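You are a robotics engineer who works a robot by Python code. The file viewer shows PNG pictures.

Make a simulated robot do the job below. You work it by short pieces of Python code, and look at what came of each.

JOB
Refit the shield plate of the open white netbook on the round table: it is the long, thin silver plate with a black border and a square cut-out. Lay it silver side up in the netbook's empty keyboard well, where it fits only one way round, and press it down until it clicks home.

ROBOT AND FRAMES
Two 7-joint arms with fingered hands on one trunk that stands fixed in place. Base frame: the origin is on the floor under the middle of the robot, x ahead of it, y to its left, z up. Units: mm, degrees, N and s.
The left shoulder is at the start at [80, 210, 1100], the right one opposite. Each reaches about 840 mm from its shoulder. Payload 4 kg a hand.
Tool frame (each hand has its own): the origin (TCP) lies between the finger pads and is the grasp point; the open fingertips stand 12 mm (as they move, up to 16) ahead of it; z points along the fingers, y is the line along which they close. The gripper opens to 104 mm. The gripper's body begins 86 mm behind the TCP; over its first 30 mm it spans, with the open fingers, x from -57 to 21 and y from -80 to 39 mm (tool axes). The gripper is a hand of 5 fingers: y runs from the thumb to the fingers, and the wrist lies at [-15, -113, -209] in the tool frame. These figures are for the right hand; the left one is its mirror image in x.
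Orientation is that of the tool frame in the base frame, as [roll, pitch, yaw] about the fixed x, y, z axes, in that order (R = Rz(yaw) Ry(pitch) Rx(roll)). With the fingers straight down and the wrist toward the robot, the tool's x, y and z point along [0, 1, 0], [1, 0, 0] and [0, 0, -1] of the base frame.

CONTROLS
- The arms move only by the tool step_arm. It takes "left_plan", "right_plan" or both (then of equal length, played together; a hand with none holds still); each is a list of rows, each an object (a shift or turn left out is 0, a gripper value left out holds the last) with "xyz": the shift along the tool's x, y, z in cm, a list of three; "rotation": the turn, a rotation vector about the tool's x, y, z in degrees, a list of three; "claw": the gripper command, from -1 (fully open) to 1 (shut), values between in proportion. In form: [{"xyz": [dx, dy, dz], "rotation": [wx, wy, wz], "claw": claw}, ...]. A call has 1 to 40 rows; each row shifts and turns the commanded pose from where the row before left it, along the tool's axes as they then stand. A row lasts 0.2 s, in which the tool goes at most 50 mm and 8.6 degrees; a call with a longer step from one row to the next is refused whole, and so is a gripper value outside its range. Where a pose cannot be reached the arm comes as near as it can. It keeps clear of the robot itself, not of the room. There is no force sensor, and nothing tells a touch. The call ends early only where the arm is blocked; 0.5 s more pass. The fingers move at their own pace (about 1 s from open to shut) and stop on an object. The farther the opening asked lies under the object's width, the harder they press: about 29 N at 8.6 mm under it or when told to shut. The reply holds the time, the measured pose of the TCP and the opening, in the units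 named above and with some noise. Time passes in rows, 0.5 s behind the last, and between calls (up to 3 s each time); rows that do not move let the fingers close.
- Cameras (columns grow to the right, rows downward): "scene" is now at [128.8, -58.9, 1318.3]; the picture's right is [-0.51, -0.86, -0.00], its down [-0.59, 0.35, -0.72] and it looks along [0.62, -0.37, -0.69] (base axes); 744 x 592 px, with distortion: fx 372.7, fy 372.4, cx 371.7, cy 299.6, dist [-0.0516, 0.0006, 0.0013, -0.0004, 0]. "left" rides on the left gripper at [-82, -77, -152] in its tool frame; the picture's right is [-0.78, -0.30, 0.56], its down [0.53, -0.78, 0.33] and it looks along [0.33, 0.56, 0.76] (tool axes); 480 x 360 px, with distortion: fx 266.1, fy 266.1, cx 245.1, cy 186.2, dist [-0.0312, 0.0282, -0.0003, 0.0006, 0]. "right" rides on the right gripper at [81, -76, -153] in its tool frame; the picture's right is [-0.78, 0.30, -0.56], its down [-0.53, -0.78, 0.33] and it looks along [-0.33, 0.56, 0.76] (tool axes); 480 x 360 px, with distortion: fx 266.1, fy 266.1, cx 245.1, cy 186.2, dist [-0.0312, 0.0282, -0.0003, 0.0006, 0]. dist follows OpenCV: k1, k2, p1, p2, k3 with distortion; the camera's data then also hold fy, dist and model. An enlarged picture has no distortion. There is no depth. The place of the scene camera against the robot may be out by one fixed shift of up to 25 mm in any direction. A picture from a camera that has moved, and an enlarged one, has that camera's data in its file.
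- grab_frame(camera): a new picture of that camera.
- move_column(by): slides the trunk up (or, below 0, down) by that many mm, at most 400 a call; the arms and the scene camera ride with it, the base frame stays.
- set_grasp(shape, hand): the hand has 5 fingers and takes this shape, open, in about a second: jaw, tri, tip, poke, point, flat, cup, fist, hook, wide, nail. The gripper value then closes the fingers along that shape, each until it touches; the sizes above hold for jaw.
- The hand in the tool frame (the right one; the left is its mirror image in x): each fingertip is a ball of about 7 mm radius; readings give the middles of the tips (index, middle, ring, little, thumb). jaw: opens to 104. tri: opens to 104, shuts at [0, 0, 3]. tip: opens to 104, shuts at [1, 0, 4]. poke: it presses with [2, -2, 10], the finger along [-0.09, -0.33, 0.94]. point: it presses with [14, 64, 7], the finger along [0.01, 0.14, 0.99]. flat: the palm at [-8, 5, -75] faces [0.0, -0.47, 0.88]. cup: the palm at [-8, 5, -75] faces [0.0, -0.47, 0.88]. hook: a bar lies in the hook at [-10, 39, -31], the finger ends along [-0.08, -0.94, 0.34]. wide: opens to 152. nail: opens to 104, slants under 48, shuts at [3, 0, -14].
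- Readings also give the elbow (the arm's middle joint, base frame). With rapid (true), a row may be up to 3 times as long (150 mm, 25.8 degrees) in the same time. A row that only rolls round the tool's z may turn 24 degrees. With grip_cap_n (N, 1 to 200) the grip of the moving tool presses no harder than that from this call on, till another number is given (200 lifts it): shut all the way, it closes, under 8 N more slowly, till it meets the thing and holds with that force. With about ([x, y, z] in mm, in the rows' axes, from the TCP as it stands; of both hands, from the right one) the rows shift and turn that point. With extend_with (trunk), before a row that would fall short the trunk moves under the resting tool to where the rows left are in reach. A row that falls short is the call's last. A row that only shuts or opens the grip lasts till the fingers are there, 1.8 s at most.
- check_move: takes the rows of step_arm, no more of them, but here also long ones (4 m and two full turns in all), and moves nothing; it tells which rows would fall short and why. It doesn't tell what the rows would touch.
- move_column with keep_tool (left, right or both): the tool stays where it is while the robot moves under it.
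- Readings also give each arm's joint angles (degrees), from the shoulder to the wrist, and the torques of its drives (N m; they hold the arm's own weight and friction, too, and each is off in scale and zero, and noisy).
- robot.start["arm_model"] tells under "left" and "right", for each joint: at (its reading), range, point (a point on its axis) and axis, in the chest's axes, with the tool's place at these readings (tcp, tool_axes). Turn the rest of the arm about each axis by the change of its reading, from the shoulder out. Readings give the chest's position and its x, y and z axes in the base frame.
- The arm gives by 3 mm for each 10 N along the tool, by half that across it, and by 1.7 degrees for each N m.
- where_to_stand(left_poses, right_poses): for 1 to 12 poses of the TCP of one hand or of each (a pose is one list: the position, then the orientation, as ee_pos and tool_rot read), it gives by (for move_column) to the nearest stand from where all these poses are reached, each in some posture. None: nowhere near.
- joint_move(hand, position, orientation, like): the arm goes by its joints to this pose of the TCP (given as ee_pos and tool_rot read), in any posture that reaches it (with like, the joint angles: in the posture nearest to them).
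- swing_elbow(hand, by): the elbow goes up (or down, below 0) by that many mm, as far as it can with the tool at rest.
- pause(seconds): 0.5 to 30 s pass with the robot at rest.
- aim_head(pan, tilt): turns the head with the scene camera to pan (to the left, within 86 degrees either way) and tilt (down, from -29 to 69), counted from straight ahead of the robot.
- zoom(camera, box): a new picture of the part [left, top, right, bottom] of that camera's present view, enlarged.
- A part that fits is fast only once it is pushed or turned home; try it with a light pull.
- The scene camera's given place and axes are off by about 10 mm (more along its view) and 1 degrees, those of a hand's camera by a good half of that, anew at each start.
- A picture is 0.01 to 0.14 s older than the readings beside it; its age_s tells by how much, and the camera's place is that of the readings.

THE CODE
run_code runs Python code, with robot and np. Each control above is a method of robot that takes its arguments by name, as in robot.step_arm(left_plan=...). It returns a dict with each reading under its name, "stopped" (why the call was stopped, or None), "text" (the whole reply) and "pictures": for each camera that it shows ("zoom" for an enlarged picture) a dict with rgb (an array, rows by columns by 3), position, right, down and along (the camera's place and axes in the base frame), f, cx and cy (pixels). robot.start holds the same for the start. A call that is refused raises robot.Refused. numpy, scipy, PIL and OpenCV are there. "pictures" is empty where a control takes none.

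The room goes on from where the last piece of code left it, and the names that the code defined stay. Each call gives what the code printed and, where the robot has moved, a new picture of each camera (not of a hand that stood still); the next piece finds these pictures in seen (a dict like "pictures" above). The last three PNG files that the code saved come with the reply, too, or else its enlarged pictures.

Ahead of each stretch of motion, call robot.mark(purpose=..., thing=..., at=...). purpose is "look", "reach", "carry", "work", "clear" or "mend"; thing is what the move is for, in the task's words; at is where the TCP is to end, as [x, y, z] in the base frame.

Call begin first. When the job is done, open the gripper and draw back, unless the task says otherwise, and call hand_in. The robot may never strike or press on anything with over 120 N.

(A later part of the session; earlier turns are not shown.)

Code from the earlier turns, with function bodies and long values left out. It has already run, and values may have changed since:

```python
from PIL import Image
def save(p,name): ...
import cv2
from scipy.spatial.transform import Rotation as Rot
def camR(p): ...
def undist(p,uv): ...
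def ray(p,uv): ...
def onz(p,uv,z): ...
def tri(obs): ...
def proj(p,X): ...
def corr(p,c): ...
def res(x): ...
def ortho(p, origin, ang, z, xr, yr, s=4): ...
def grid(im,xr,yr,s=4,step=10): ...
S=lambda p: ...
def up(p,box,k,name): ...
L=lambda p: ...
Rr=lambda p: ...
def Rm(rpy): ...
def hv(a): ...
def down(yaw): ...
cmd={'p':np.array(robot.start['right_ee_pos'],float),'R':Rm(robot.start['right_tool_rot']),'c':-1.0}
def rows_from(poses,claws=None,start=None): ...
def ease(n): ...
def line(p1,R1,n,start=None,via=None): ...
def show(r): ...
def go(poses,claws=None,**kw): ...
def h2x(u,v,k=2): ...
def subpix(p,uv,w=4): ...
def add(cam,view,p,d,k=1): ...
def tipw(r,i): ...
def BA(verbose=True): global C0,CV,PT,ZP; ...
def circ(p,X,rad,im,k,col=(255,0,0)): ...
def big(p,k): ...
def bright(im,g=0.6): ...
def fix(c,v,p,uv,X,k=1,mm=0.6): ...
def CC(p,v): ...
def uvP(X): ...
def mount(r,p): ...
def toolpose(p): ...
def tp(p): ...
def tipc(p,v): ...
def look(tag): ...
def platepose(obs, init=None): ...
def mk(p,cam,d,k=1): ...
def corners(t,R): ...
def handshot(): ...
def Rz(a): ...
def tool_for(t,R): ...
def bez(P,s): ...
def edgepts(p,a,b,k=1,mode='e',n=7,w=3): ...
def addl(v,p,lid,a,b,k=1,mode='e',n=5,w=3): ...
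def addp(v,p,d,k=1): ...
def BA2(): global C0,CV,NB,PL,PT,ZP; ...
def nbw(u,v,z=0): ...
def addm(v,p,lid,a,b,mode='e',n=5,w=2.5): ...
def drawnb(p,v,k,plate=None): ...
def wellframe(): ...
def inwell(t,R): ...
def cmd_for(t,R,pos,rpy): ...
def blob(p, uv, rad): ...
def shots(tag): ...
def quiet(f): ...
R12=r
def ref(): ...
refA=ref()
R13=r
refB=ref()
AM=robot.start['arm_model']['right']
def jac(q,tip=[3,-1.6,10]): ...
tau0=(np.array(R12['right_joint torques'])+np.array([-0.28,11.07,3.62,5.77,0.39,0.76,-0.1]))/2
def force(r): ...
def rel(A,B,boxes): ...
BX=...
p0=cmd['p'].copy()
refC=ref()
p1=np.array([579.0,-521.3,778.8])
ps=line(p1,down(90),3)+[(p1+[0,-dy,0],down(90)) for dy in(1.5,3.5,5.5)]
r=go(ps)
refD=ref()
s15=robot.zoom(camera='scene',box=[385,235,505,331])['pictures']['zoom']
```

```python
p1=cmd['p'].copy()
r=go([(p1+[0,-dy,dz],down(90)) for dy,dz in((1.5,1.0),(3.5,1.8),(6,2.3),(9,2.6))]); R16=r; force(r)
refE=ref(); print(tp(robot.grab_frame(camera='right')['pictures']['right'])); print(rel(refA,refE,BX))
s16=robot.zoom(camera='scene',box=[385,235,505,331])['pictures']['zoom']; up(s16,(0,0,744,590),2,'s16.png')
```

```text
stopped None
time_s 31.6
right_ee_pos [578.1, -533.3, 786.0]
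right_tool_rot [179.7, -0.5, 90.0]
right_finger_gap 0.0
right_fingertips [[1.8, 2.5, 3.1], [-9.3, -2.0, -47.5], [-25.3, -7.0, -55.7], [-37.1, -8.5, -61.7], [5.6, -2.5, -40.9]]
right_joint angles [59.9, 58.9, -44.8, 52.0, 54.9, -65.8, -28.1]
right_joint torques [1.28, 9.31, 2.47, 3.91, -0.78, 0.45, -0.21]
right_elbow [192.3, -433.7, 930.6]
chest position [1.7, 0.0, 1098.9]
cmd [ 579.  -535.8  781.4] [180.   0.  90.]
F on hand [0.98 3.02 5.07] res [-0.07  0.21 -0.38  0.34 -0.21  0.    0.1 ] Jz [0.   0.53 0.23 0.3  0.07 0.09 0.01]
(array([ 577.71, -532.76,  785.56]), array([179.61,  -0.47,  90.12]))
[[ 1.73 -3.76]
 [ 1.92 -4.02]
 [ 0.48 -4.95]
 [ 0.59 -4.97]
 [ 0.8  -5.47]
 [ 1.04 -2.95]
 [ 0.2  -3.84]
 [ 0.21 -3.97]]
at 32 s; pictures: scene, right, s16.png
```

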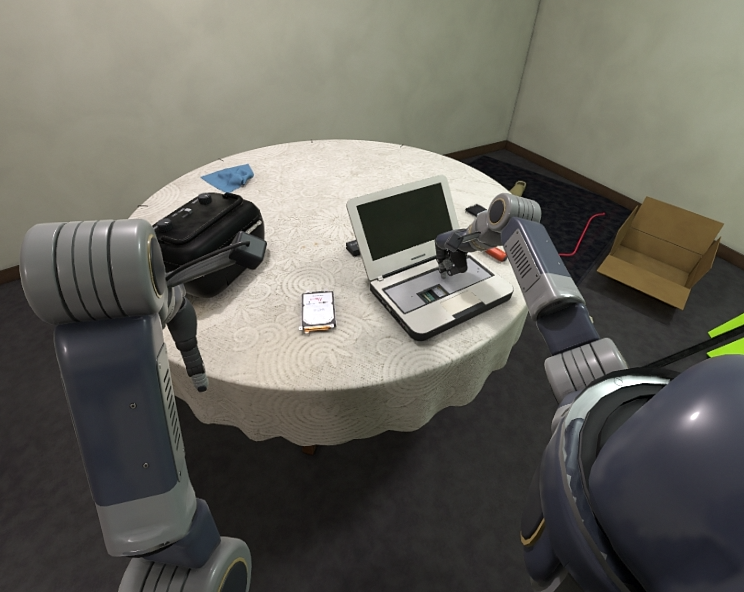

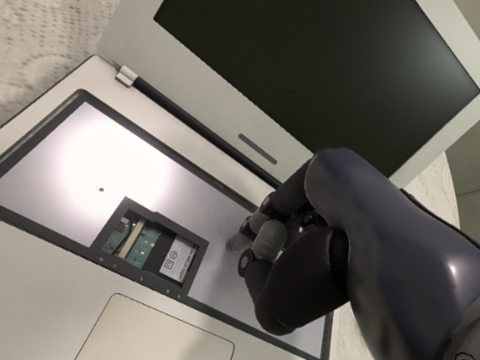

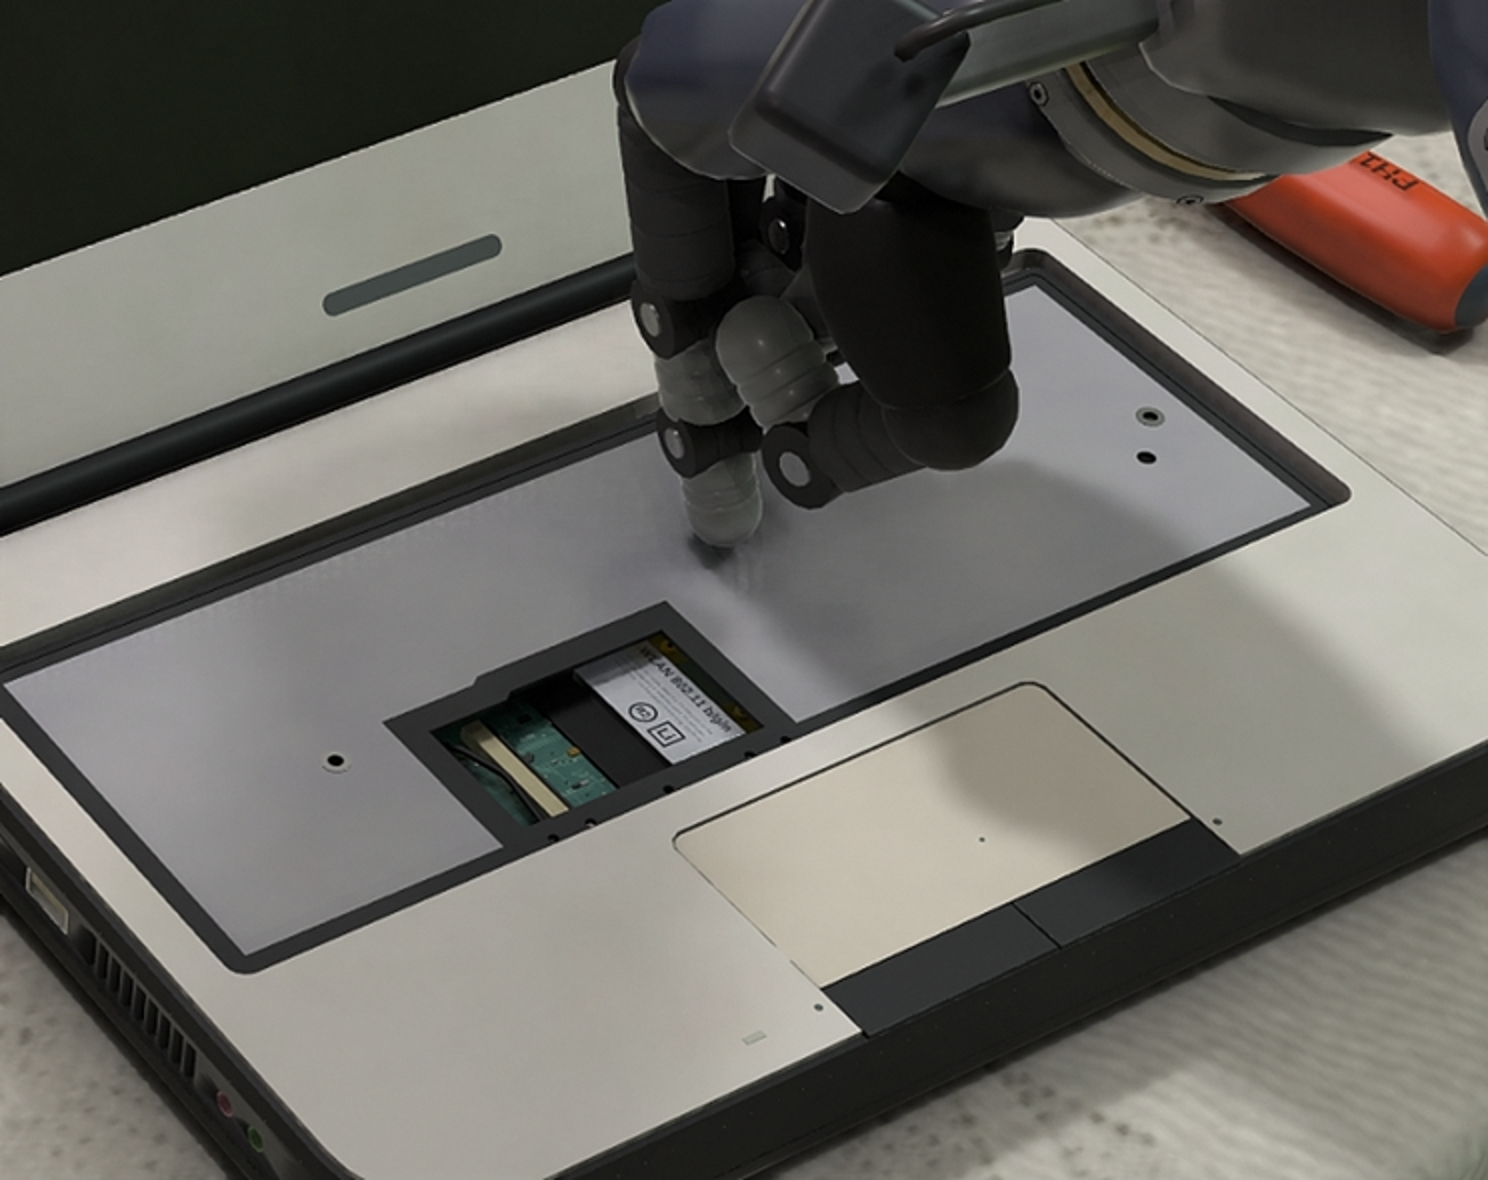

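```python
o_,W=wellframe()
def at(u,v,z):
    X=o_+W@np.array([u,v,0.]); return np.array([X[0]-3.5,X[1]-1.9,z])
a_=at(-21,-22,780.5); b_=at(-10,-22,780.5)
robot.mark(purpose='work',thing='shield plate',at=[float(v) for v in b_])
p0=cmd['p'].copy()
ps=[(bez([p0,p0+[0,0,18],a_+[0,0,22],a_],s),down(90)) for s in ease(7)]
ps+=line(b_,down(90),4,ps[-1])
r=go(ps); R17=r; force(r)
refF=ref(); print(tp(robot.grab_frame(camera='right')['pictures']['right']))
try: print(rel(refA,refF,BX))
except Exception as e: print(e)
s17=robot.zoom(camera='scene',box=[385,235,505,331])['pictures']['zoom']; up(s17,(0,0,744,590),2,'s17.png')
r17=robot.zoom(camera='right',box=[170,190,310,300])['pictures']['zoom']; Image.fromarray(bright(big(r17,2),0.7)).save('r17.png')
```

```text
stopped None
time_s 34.0
right_ee_pos [548.2, -503.9, 782.1]
right_tool_rot [-180.0, -0.4, 90.1]
right_finger_gap 0.0
right_fingertips [[1.3, 1.2, 2.5], [-9.3, -2.0, -47.5], [-25.3, -7.0, -55.7], [-37.1, -8.5, -61.7], [5.6, -2.5, -40.9]]
right_joint angles [65.9, 52.5, -48.1, 66.1, 51.4, -69.2, -22.4]
right_joint torques [0.62, 10.15, 4.09, 5.28, -0.17, 1.02, -0.2]
right_elbow [160.6, -427.5, 906.0]
chest position [3.6, -2.4, 1100.8]
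cmd [ 548.46 -507.19  780.5 ] [180.   0.  90.]
F on hand [-0.93  2.49  2.01] res [ 0.2  -0.88  0.35  0.43 -0.06  0.03  0.03] Jz [0.   0.46 0.24 0.3  0.06 0.1  0.01]
(array([ 548.06, -503.54,  780.38]), array([-179.89,   -0.34,   90.19]))
[[ 0.82 -0.69]
 [ 0.75 -0.62]
 [-2.34 -3.57]
 [-2.25 -3.58]
 [-2.46 -3.55]
 [ 1.12 -0.48]
 [-1.52 -3.36]
 [-1.24 -3.27]]
at 34 s; pictures: scene, right, s17.png, r17.png
```

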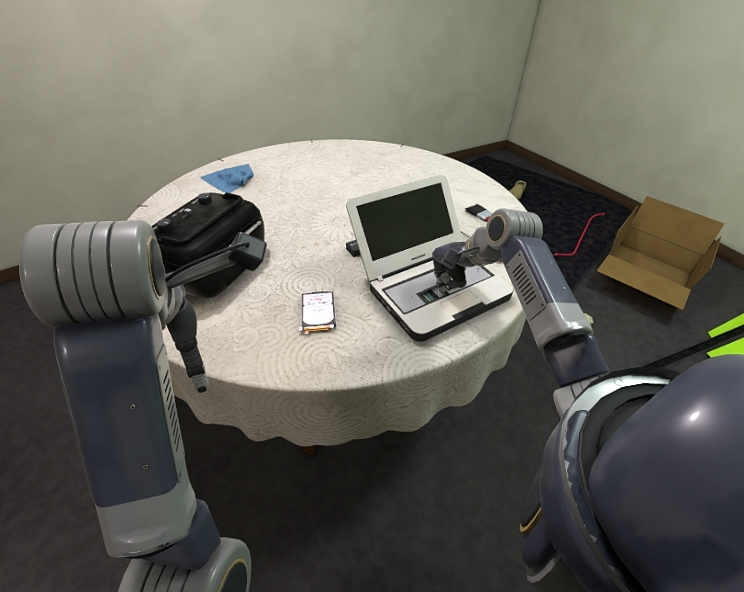

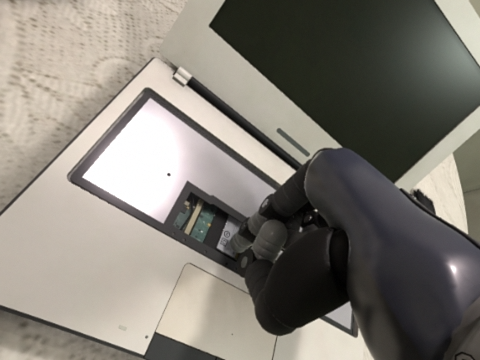

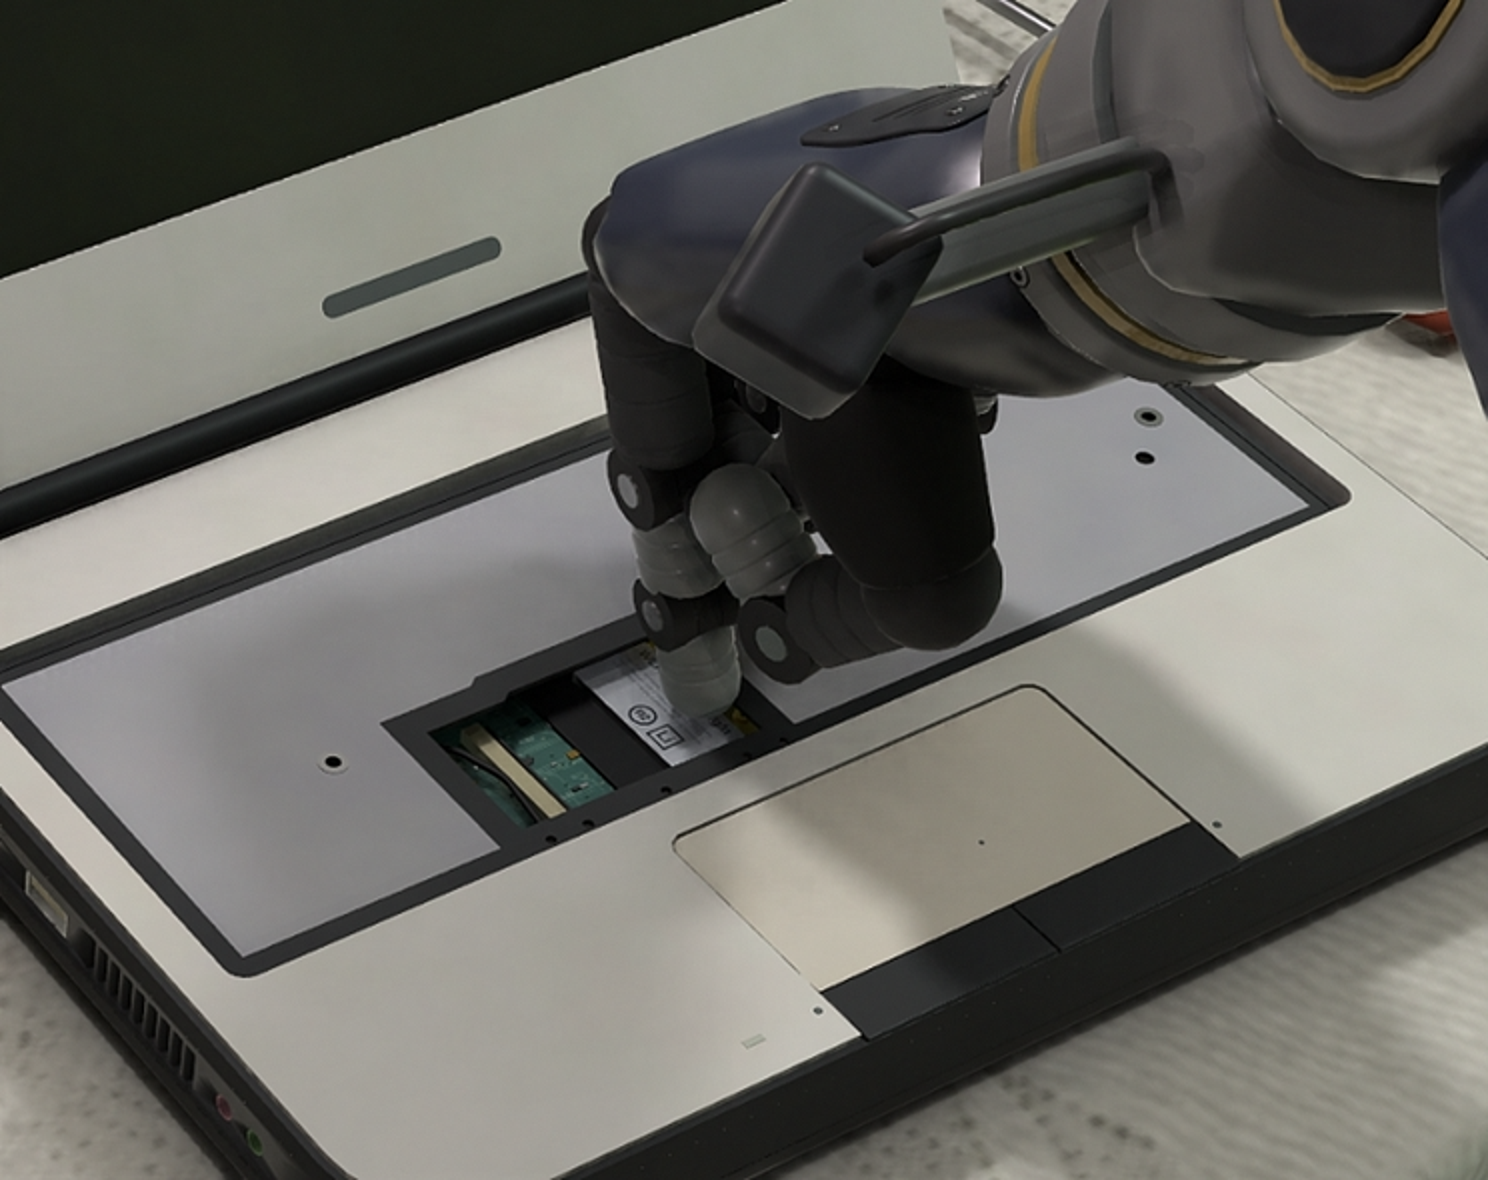

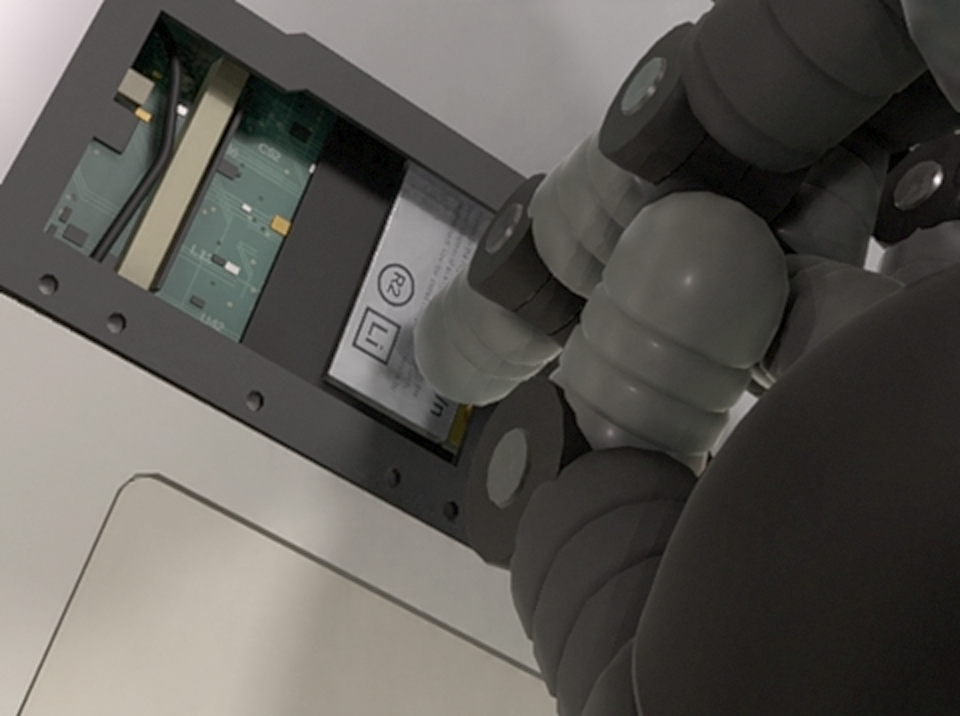

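```python
q1=robot.zoom(camera='right',box=[55,75,215,235])['pictures']['zoom']
q2=robot.zoom(camera='right',box=[290,290,380,350])['pictures']['zoom']
q3=robot.zoom(camera='scene',box=[425,275,455,299])['pictures']['zoom']
Image.fromarray(bright(np.hstack([big(q1,2),big(q2,2)]),0.7)).save('q17.png')
Image.fromarray(bright(big(q3,1),0.6)).save('q17b.png')
Image.fromarray(bright(np.vstack([np.hstack([big(p,1.2) for p in refA]),np.hstack([big(p,1.2) for p in refF])]),0.6)).save('refF.png')
```

```text
at 34 s; pictures: q17.png, q17b.png, refF.png
```

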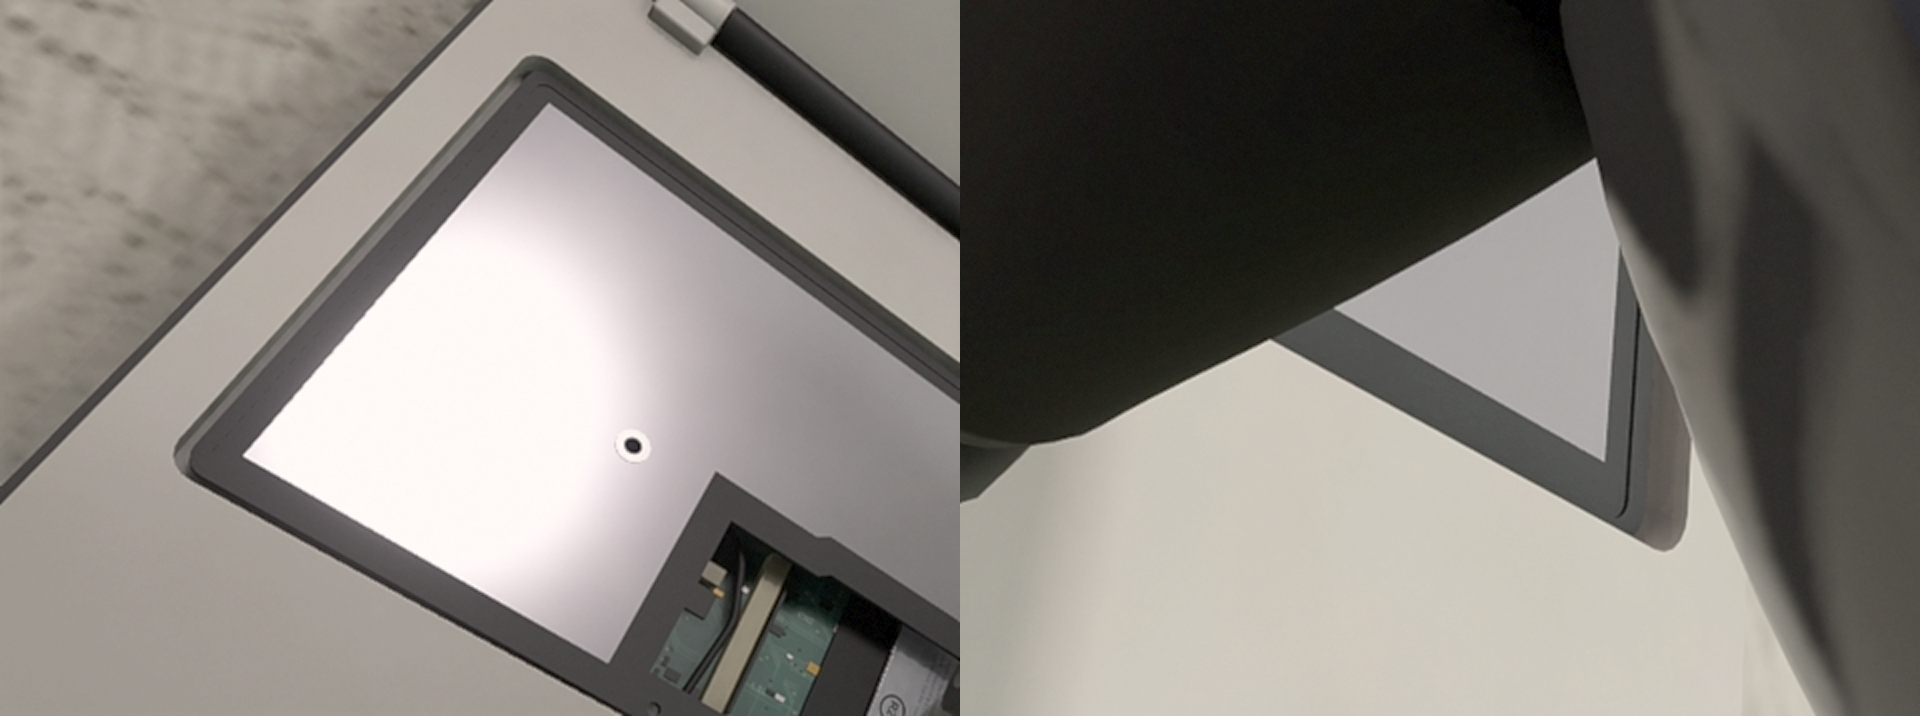

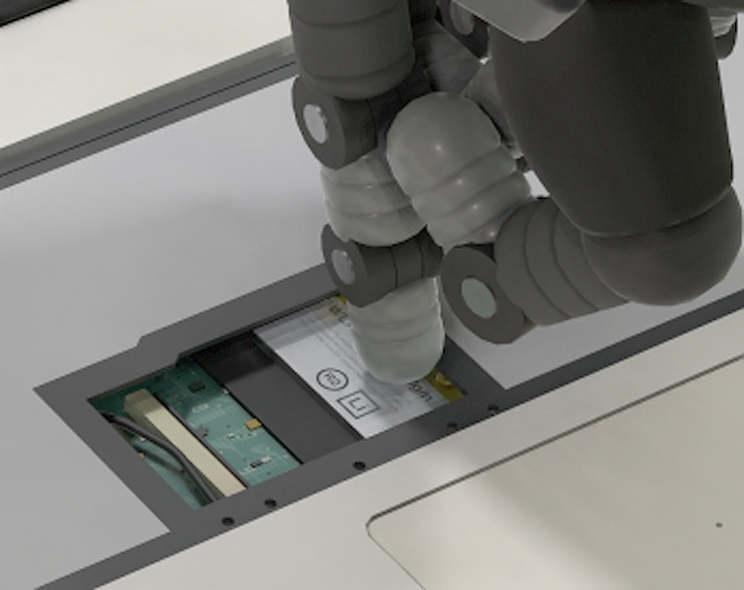

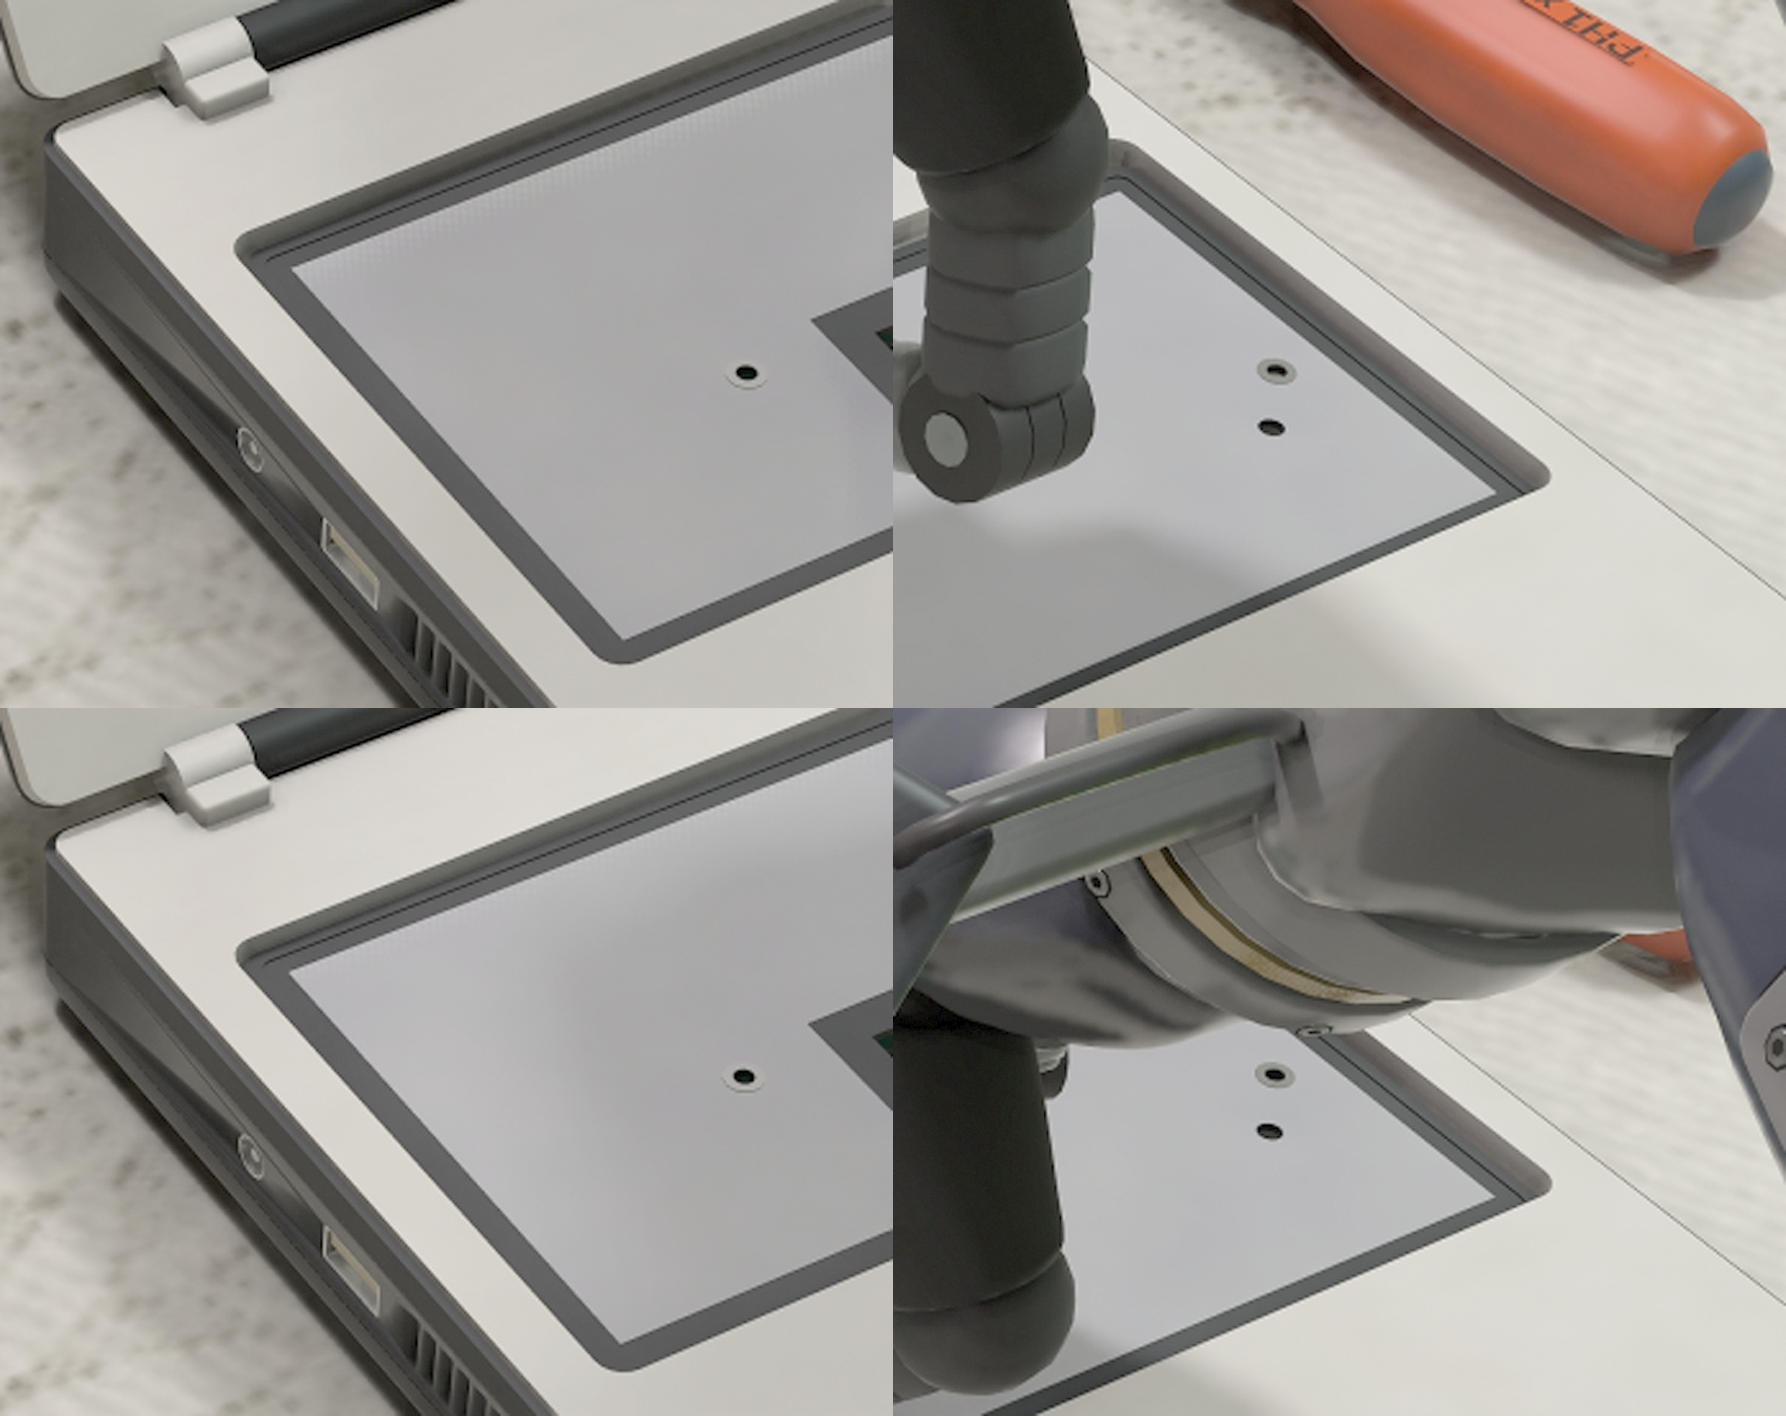

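```python
addp('r17',q1,dict(p3=(549,102),p4=(243,456),p0=(632,445),p5=(716,472)),2); addp('r17',q2,dict(p9=(645,462)),2); addp('r17',r17,dict(p1=(48,284),p2=(451,509)),2)
addp('s17',refF[0],dict(p3=(288,262),p4=(622,635),p0=(743,368),p5=(808,315)),1.2); addp('s17',refF[1],dict(p7=(381,366),p9=(601,487)),1.2)
addl('r17',q1,'uE',(5,498),(485,8),2); addl('r17',q1,'uL',(182,440),(515,66),2,w=2); addl('r17',q1,'vF',(200,484),(600,706),2,w=2); addl('r17',q1,'vB',(555,62),(950,368),2,w=2)
addl('r17',q2,'vF',(320,345),(680,541),2); addl('r17',r17,'vT',(170,480),(530,671),2,'d'); addl('r17',r17,'uT',(25,700),(112,502),2,'d')
addm('s17',refF[0],'uE',-55,50,w=5); addm('s17',refF[0],'vB',-120,-45,w=5); addm('s17',refF[0],'vF',-120,-95,w=5,n=2); addm('s17',refF[1],'vF',70,120,w=5); addm('s17',refF[1],'uR',-38,0,w=5)
add('r','r17',r17,dict(wd=(396,284)),2); add('s','s17',q3,dict(wd=(331,379)))
quiet(BA2); print(NB,CV['r17'],CV['s17'])
for k in('12','17'):
    t,R=PL[k][:3],Rm(PL[k][3:]); print(k,inwell(t,R))
print(tri([(CC(r17,'r17'),h2x(470,352)),(CC(q3,'s17'),(400,342))]),wellframe()[0])
```

```text
r17 vB 2
[ 776.87    0.05    0.16  -90.05 -127.33  127.16  -43.84   46.72 -136.22  -44.01  -52.33] [ 0.16  0.21  0.04 -0.02  0.03  0.02] [ 0.09 -0.07  0.13 -0.   -0.    0.01]
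12 (array([ 0.26, -0.39, -3.41]), array([-0.13,  0.07, -0.42]), array([[-125.12,   44.53,   -3.35],
       [-125.76,  -43.47,   -3.16],
       [ 125.63,  -45.3 ,   -3.46],
       [ 126.27,   42.69,   -3.66]]))
17 (array([-0.17, -0.13, -2.83]), array([-0.14,  0.05, -0.42]), array([[-125.55,   44.78,   -2.83],
       [-126.19,  -43.21,   -2.61],
       [ 125.2 ,  -45.05,   -2.83],
       [ 125.84,   42.95,   -3.05]]))
(array([ 547.19, -500.6 ,  779.33]), [0.3, 0.3]) [ 573.94 -515.12  776.87]
at 34 s; pictures: none, as the robot has not moved
```

```python
def href(): return [robot.zoom(camera='right',box=[55,75,215,235])['pictures']['zoom'],robot.zoom(camera='right',box=[290,290,380,350])['pictures']['zoom']]
HB=[(0,(245,22,290,36)),(0,(262,42,288,66)),(0,(296,204,336,242)),(0,(348,226,372,250)),(1,(312,218,330,238)),(1,(340,255,368,282))]
hF=href()
r=robot.pause(seconds=2); show(r)
refG=ref(); hG=href(); print(rel(refA,refG,BX)); print(rel(hF,hG,HB))
```

```text
stopped None
time_s 36.0
right_ee_pos [548.7, -503.5, 782.1]
right_tool_rot [179.9, -0.4, 90.2]
right_finger_gap 0.0
right_fingertips [[1.3, 1.2, 2.5], [-9.3, -2.0, -47.5], [-25.3, -7.0, -55.7], [-37.1, -8.5, -61.7], [5.6, -2.5, -40.9]]
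right_joint angles [65.8, 52.5, -48.0, 66.0, 51.5, -69.1, -22.4]
right_joint torques [2.26, 10.14, 4.07, 5.01, -0.8, 0.88, -0.24]
right_elbow [161.7, -424.5, 906.4]
chest position [3.7, -2.0, 1100.8]
[[ 3.16 -0.64]
 [ 3.16 -1.01]
 [ 0.06 -3.41]
 [ 0.18 -3.38]
 [ 0.02 -3.54]
 [ 2.71  0.36]
 [ 0.14 -2.65]
 [ 0.14 -2.76]]
[[ 0.02  1.86]
 [-0.03  1.88]
 [-0.01  2.17]
 [ 0.06  2.16]
 [ 2.2   5.76]
 [ 2.24  6.06]]
at 36 s; pictures: scene, 155_zoom.png, 156_zoom.png, 157_zoom.png
```

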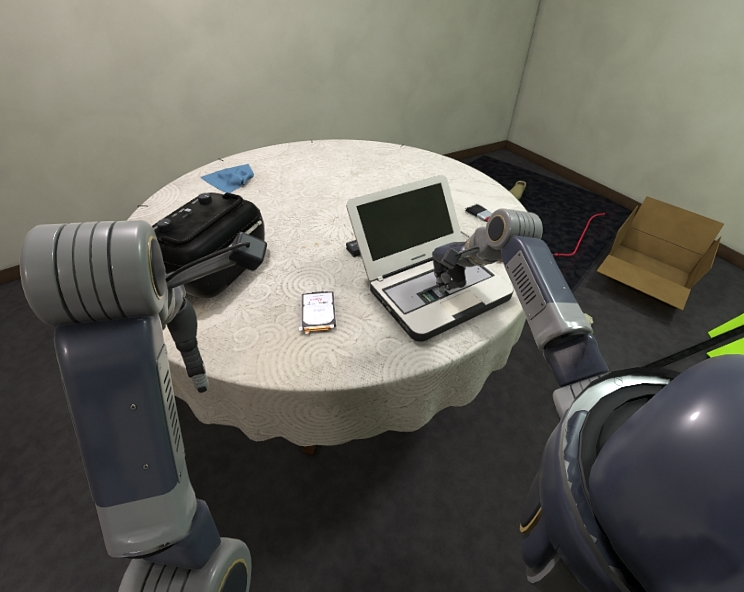

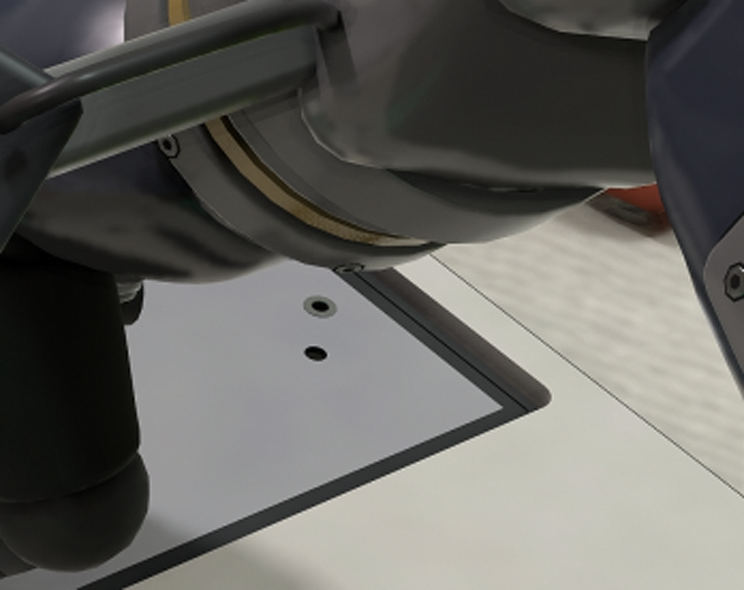

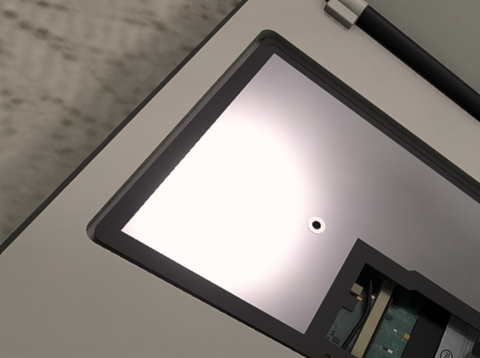

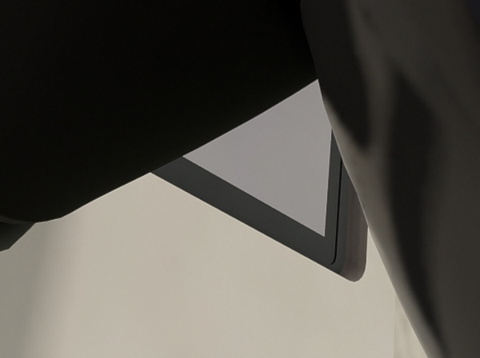

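```python
force(r)
import os,glob
print(sorted(os.listdir('.'))[-80:])
```

```text
F on hand [0.6  4.4  2.33] res [ 0.5  -1.11  0.16  0.79 -0.13  0.06  0.09] Jz [0.   0.46 0.24 0.3  0.06 0.1  0.01]
['.link', '.mark', '.new', '.shown', 'a.png', 'a3.png', 'a4.png', 'a5.png', 'a6.png', 'a7.png', 'a8.png', 'b.png', 'b3.png', 'b4.png', 'b5.png', 'b6.png', 'b7.png', 'c.png', 'c3.png', 'c4.png', 'c5.png', 'c6.png', 'c7.png', 'c8.png', 'now.json', 'o.png', 'o2.png', 'o4.png', 'o5.png', 'o6.png', 'o8.png', 'pics', 'printed.txt', 'q17.png', 'q17b.png', 'r10.png', 'r11.png', 'r12.png', 'r17.png', 'r8.png', 'r9.png', 'refA.png', 'refB.png', 'refC.png', 'refD.png', 'refF.png', 's10.png', 's11.png', 's12.png', 's13.png', 's15.png', 's16.png', 's17.png', 's8.png', 's9.png']
at 36 s; pictures: none, as the robot has not moved
```

```python
p0=cmd['p'].copy(); b_=p0+[-10.5,6,-0.5]
robot.mark(purpose='work',thing='shield plate',at=[float(v) for v in b_])
r=go(line(b_,down(90),5,via=p0+[-1,6,-0.3])+[(b_,down(90))]*2); R18=r; force(r)
refH=ref(); print(tp(robot.grab_frame(camera='right')['pictures']['right'])); print(rel(refA,refH,BX))
q4=robot.zoom(camera='scene',box=[425,275,455,299])['pictures']['zoom']
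r18=robot.zoom(camera='right',box=[170,190,310,300])['pictures']['zoom']
Image.fromarray(bright(big(q4,1),0.6)).save('q18.png'); Image.fromarray(bright(big(r18,2),0.7)).save('r18.png')
```

```text
stopped None
time_s 37.9
right_ee_pos [539.0, -499.5, 783.2]
right_tool_rot [179.9, -0.4, 90.1]
right_finger_gap 0.0
right_fingertips [[1.3, 1.2, 2.5], [-9.3, -2.0, -47.5], [-25.3, -7.0, -55.7], [-37.1, -8.5, -61.7], [5.6, -2.5, -40.9]]
right_joint angles [67.6, 50.8, -48.3, 69.4, 50.5, -70.3, -21.8]
right_joint torques [0.47, 8.75, 3.16, 4.31, 0.08, -0.07, -0.13]
right_elbow [150.9, -420.8, 898.4]
chest position [3.7, -2.3, 1100.8]
cmd [ 537.96 -501.19  780.  ] [180.   0.  90.]
F on hand [2.51 0.14 3.49] res [ 0.15 -0.54  0.37 -0.05 -0.01  0.02  0.06] Jz [0.   0.44 0.24 0.3  0.06 0.1  0.01]
(array([ 538.41, -501.68,  782.24]), array([179.84,  -0.2 ,  89.91]))
[[ 2.49 -0.47]
 [ 2.13 -0.78]
 [-0.9  -3.15]
 [-0.72 -3.16]
 [-0.83 -3.11]
 [ 2.23 -0.08]
 [-0.07 -2.98]
 [-0.28 -2.83]]
at 38 s; pictures: scene, right, q18.png, r18.png
```

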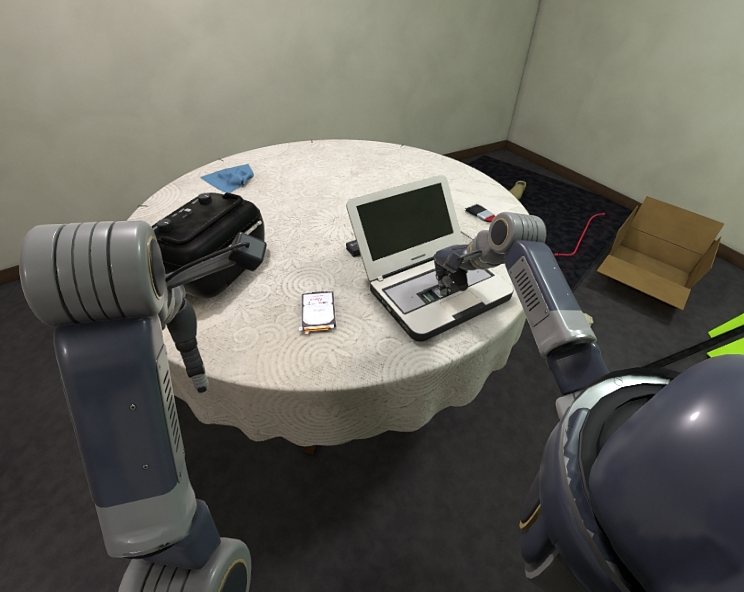

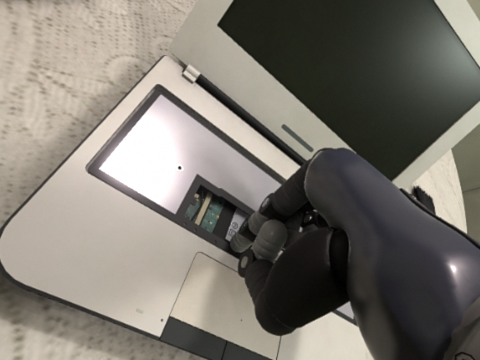

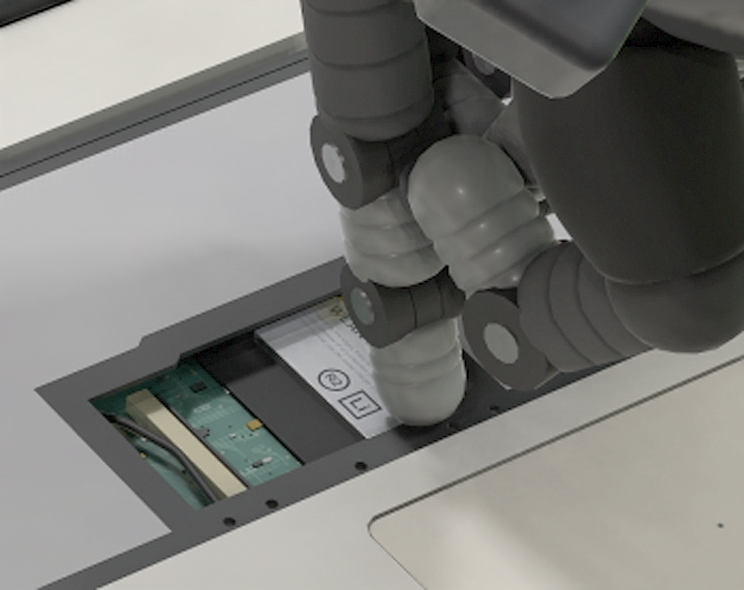

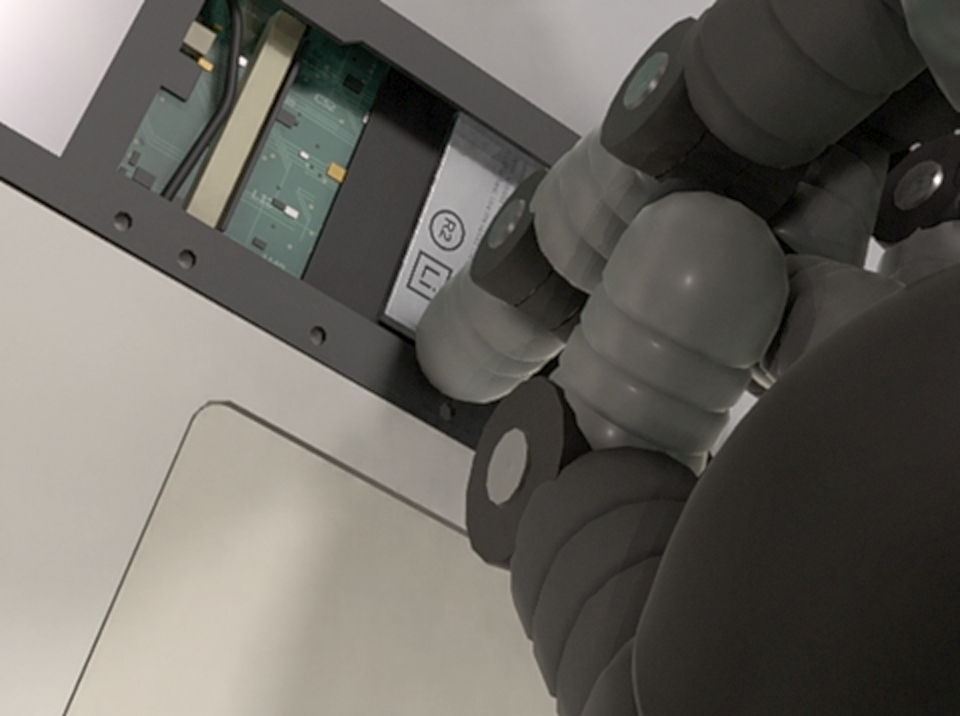

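```python
pe2=np.array([440.,-490.,900.])
robot.mark(purpose='clear',thing='shield plate',at=[float(v) for v in pe2])
p0=cmd['p'].copy()
r=go(line(pe2,down(90),8,via=p0+[0,0,95]),[-1]*8)
r=robot.set_grasp(shape='jaw',hand='right'); show(r)
refI=ref()
try: print(rel(refA,refI,BX[:5]))
except Exception as e: print(e)
fin=robot.zoom(camera='scene',box=[355,225,525,360])['pictures']['zoom']; up(fin,(0,0,744,590),2,'fin.png')
fr=robot.zoom(camera='right',box=[90,40,380,300])['pictures']['zoom']; up(fr,(0,0,480,358),2,'finr.png')
```

```text
stopped None
time_s 39.9
right_ee_pos [437.7, -488.6, 902.1]
right_tool_rot [179.9, -0.4, 90.0]
right_finger_gap 0.0
right_fingertips [[2.8, -3.5, 2.3], [-9.3, -2.0, -47.5], [-25.3, -7.0, -55.7], [-37.1, -8.5, -61.7], [5.7, -4.6, -41.1]]
right_joint angles [80.8, 54.5, -43.9, 93.9, 57.5, -92.9, -14.1]
right_joint torques [-0.39, 8.36, 3.84, 4.52, 0.41, 0.79, -0.02]
right_elbow [103.3, -441.6, 914.6]
chest position [2.2, -2.7, 1098.9]
cmd [ 440. -490.  900.] [180.   0.  90.]
stopped None
time_s 40.8
right_ee_pos [438.1, -488.6, 901.9]
right_tool_rot [-180.0, -0.4, 90.2]
right_finger_gap 97.0
right_fingertips [[3.9, 55.5, 4.3], [-11.1, 56.2, 4.3], [-27.6, 49.8, 2.7], [-42.6, 48.1, -15.4], [0.3, -56.5, 2.0]]
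right_joint angles [80.7, 54.6, -43.8, 93.7, 57.6, -93.0, -14.2]
right_joint torques [-0.1, 8.76, 3.88, 4.22, 0.34, 1.01, -0.07]
right_elbow [105.5, -442.9, 915.1]
chest position [2.5, -2.7, 1098.9]
[[ 0.06 -0.5 ]
 [-0.18 -0.63]
 [-3.45 -3.53]
 [-3.47 -3.77]
 [-3.63 -3.94]]
at 42 s; pictures: scene, right, fin.png, finr.png
```

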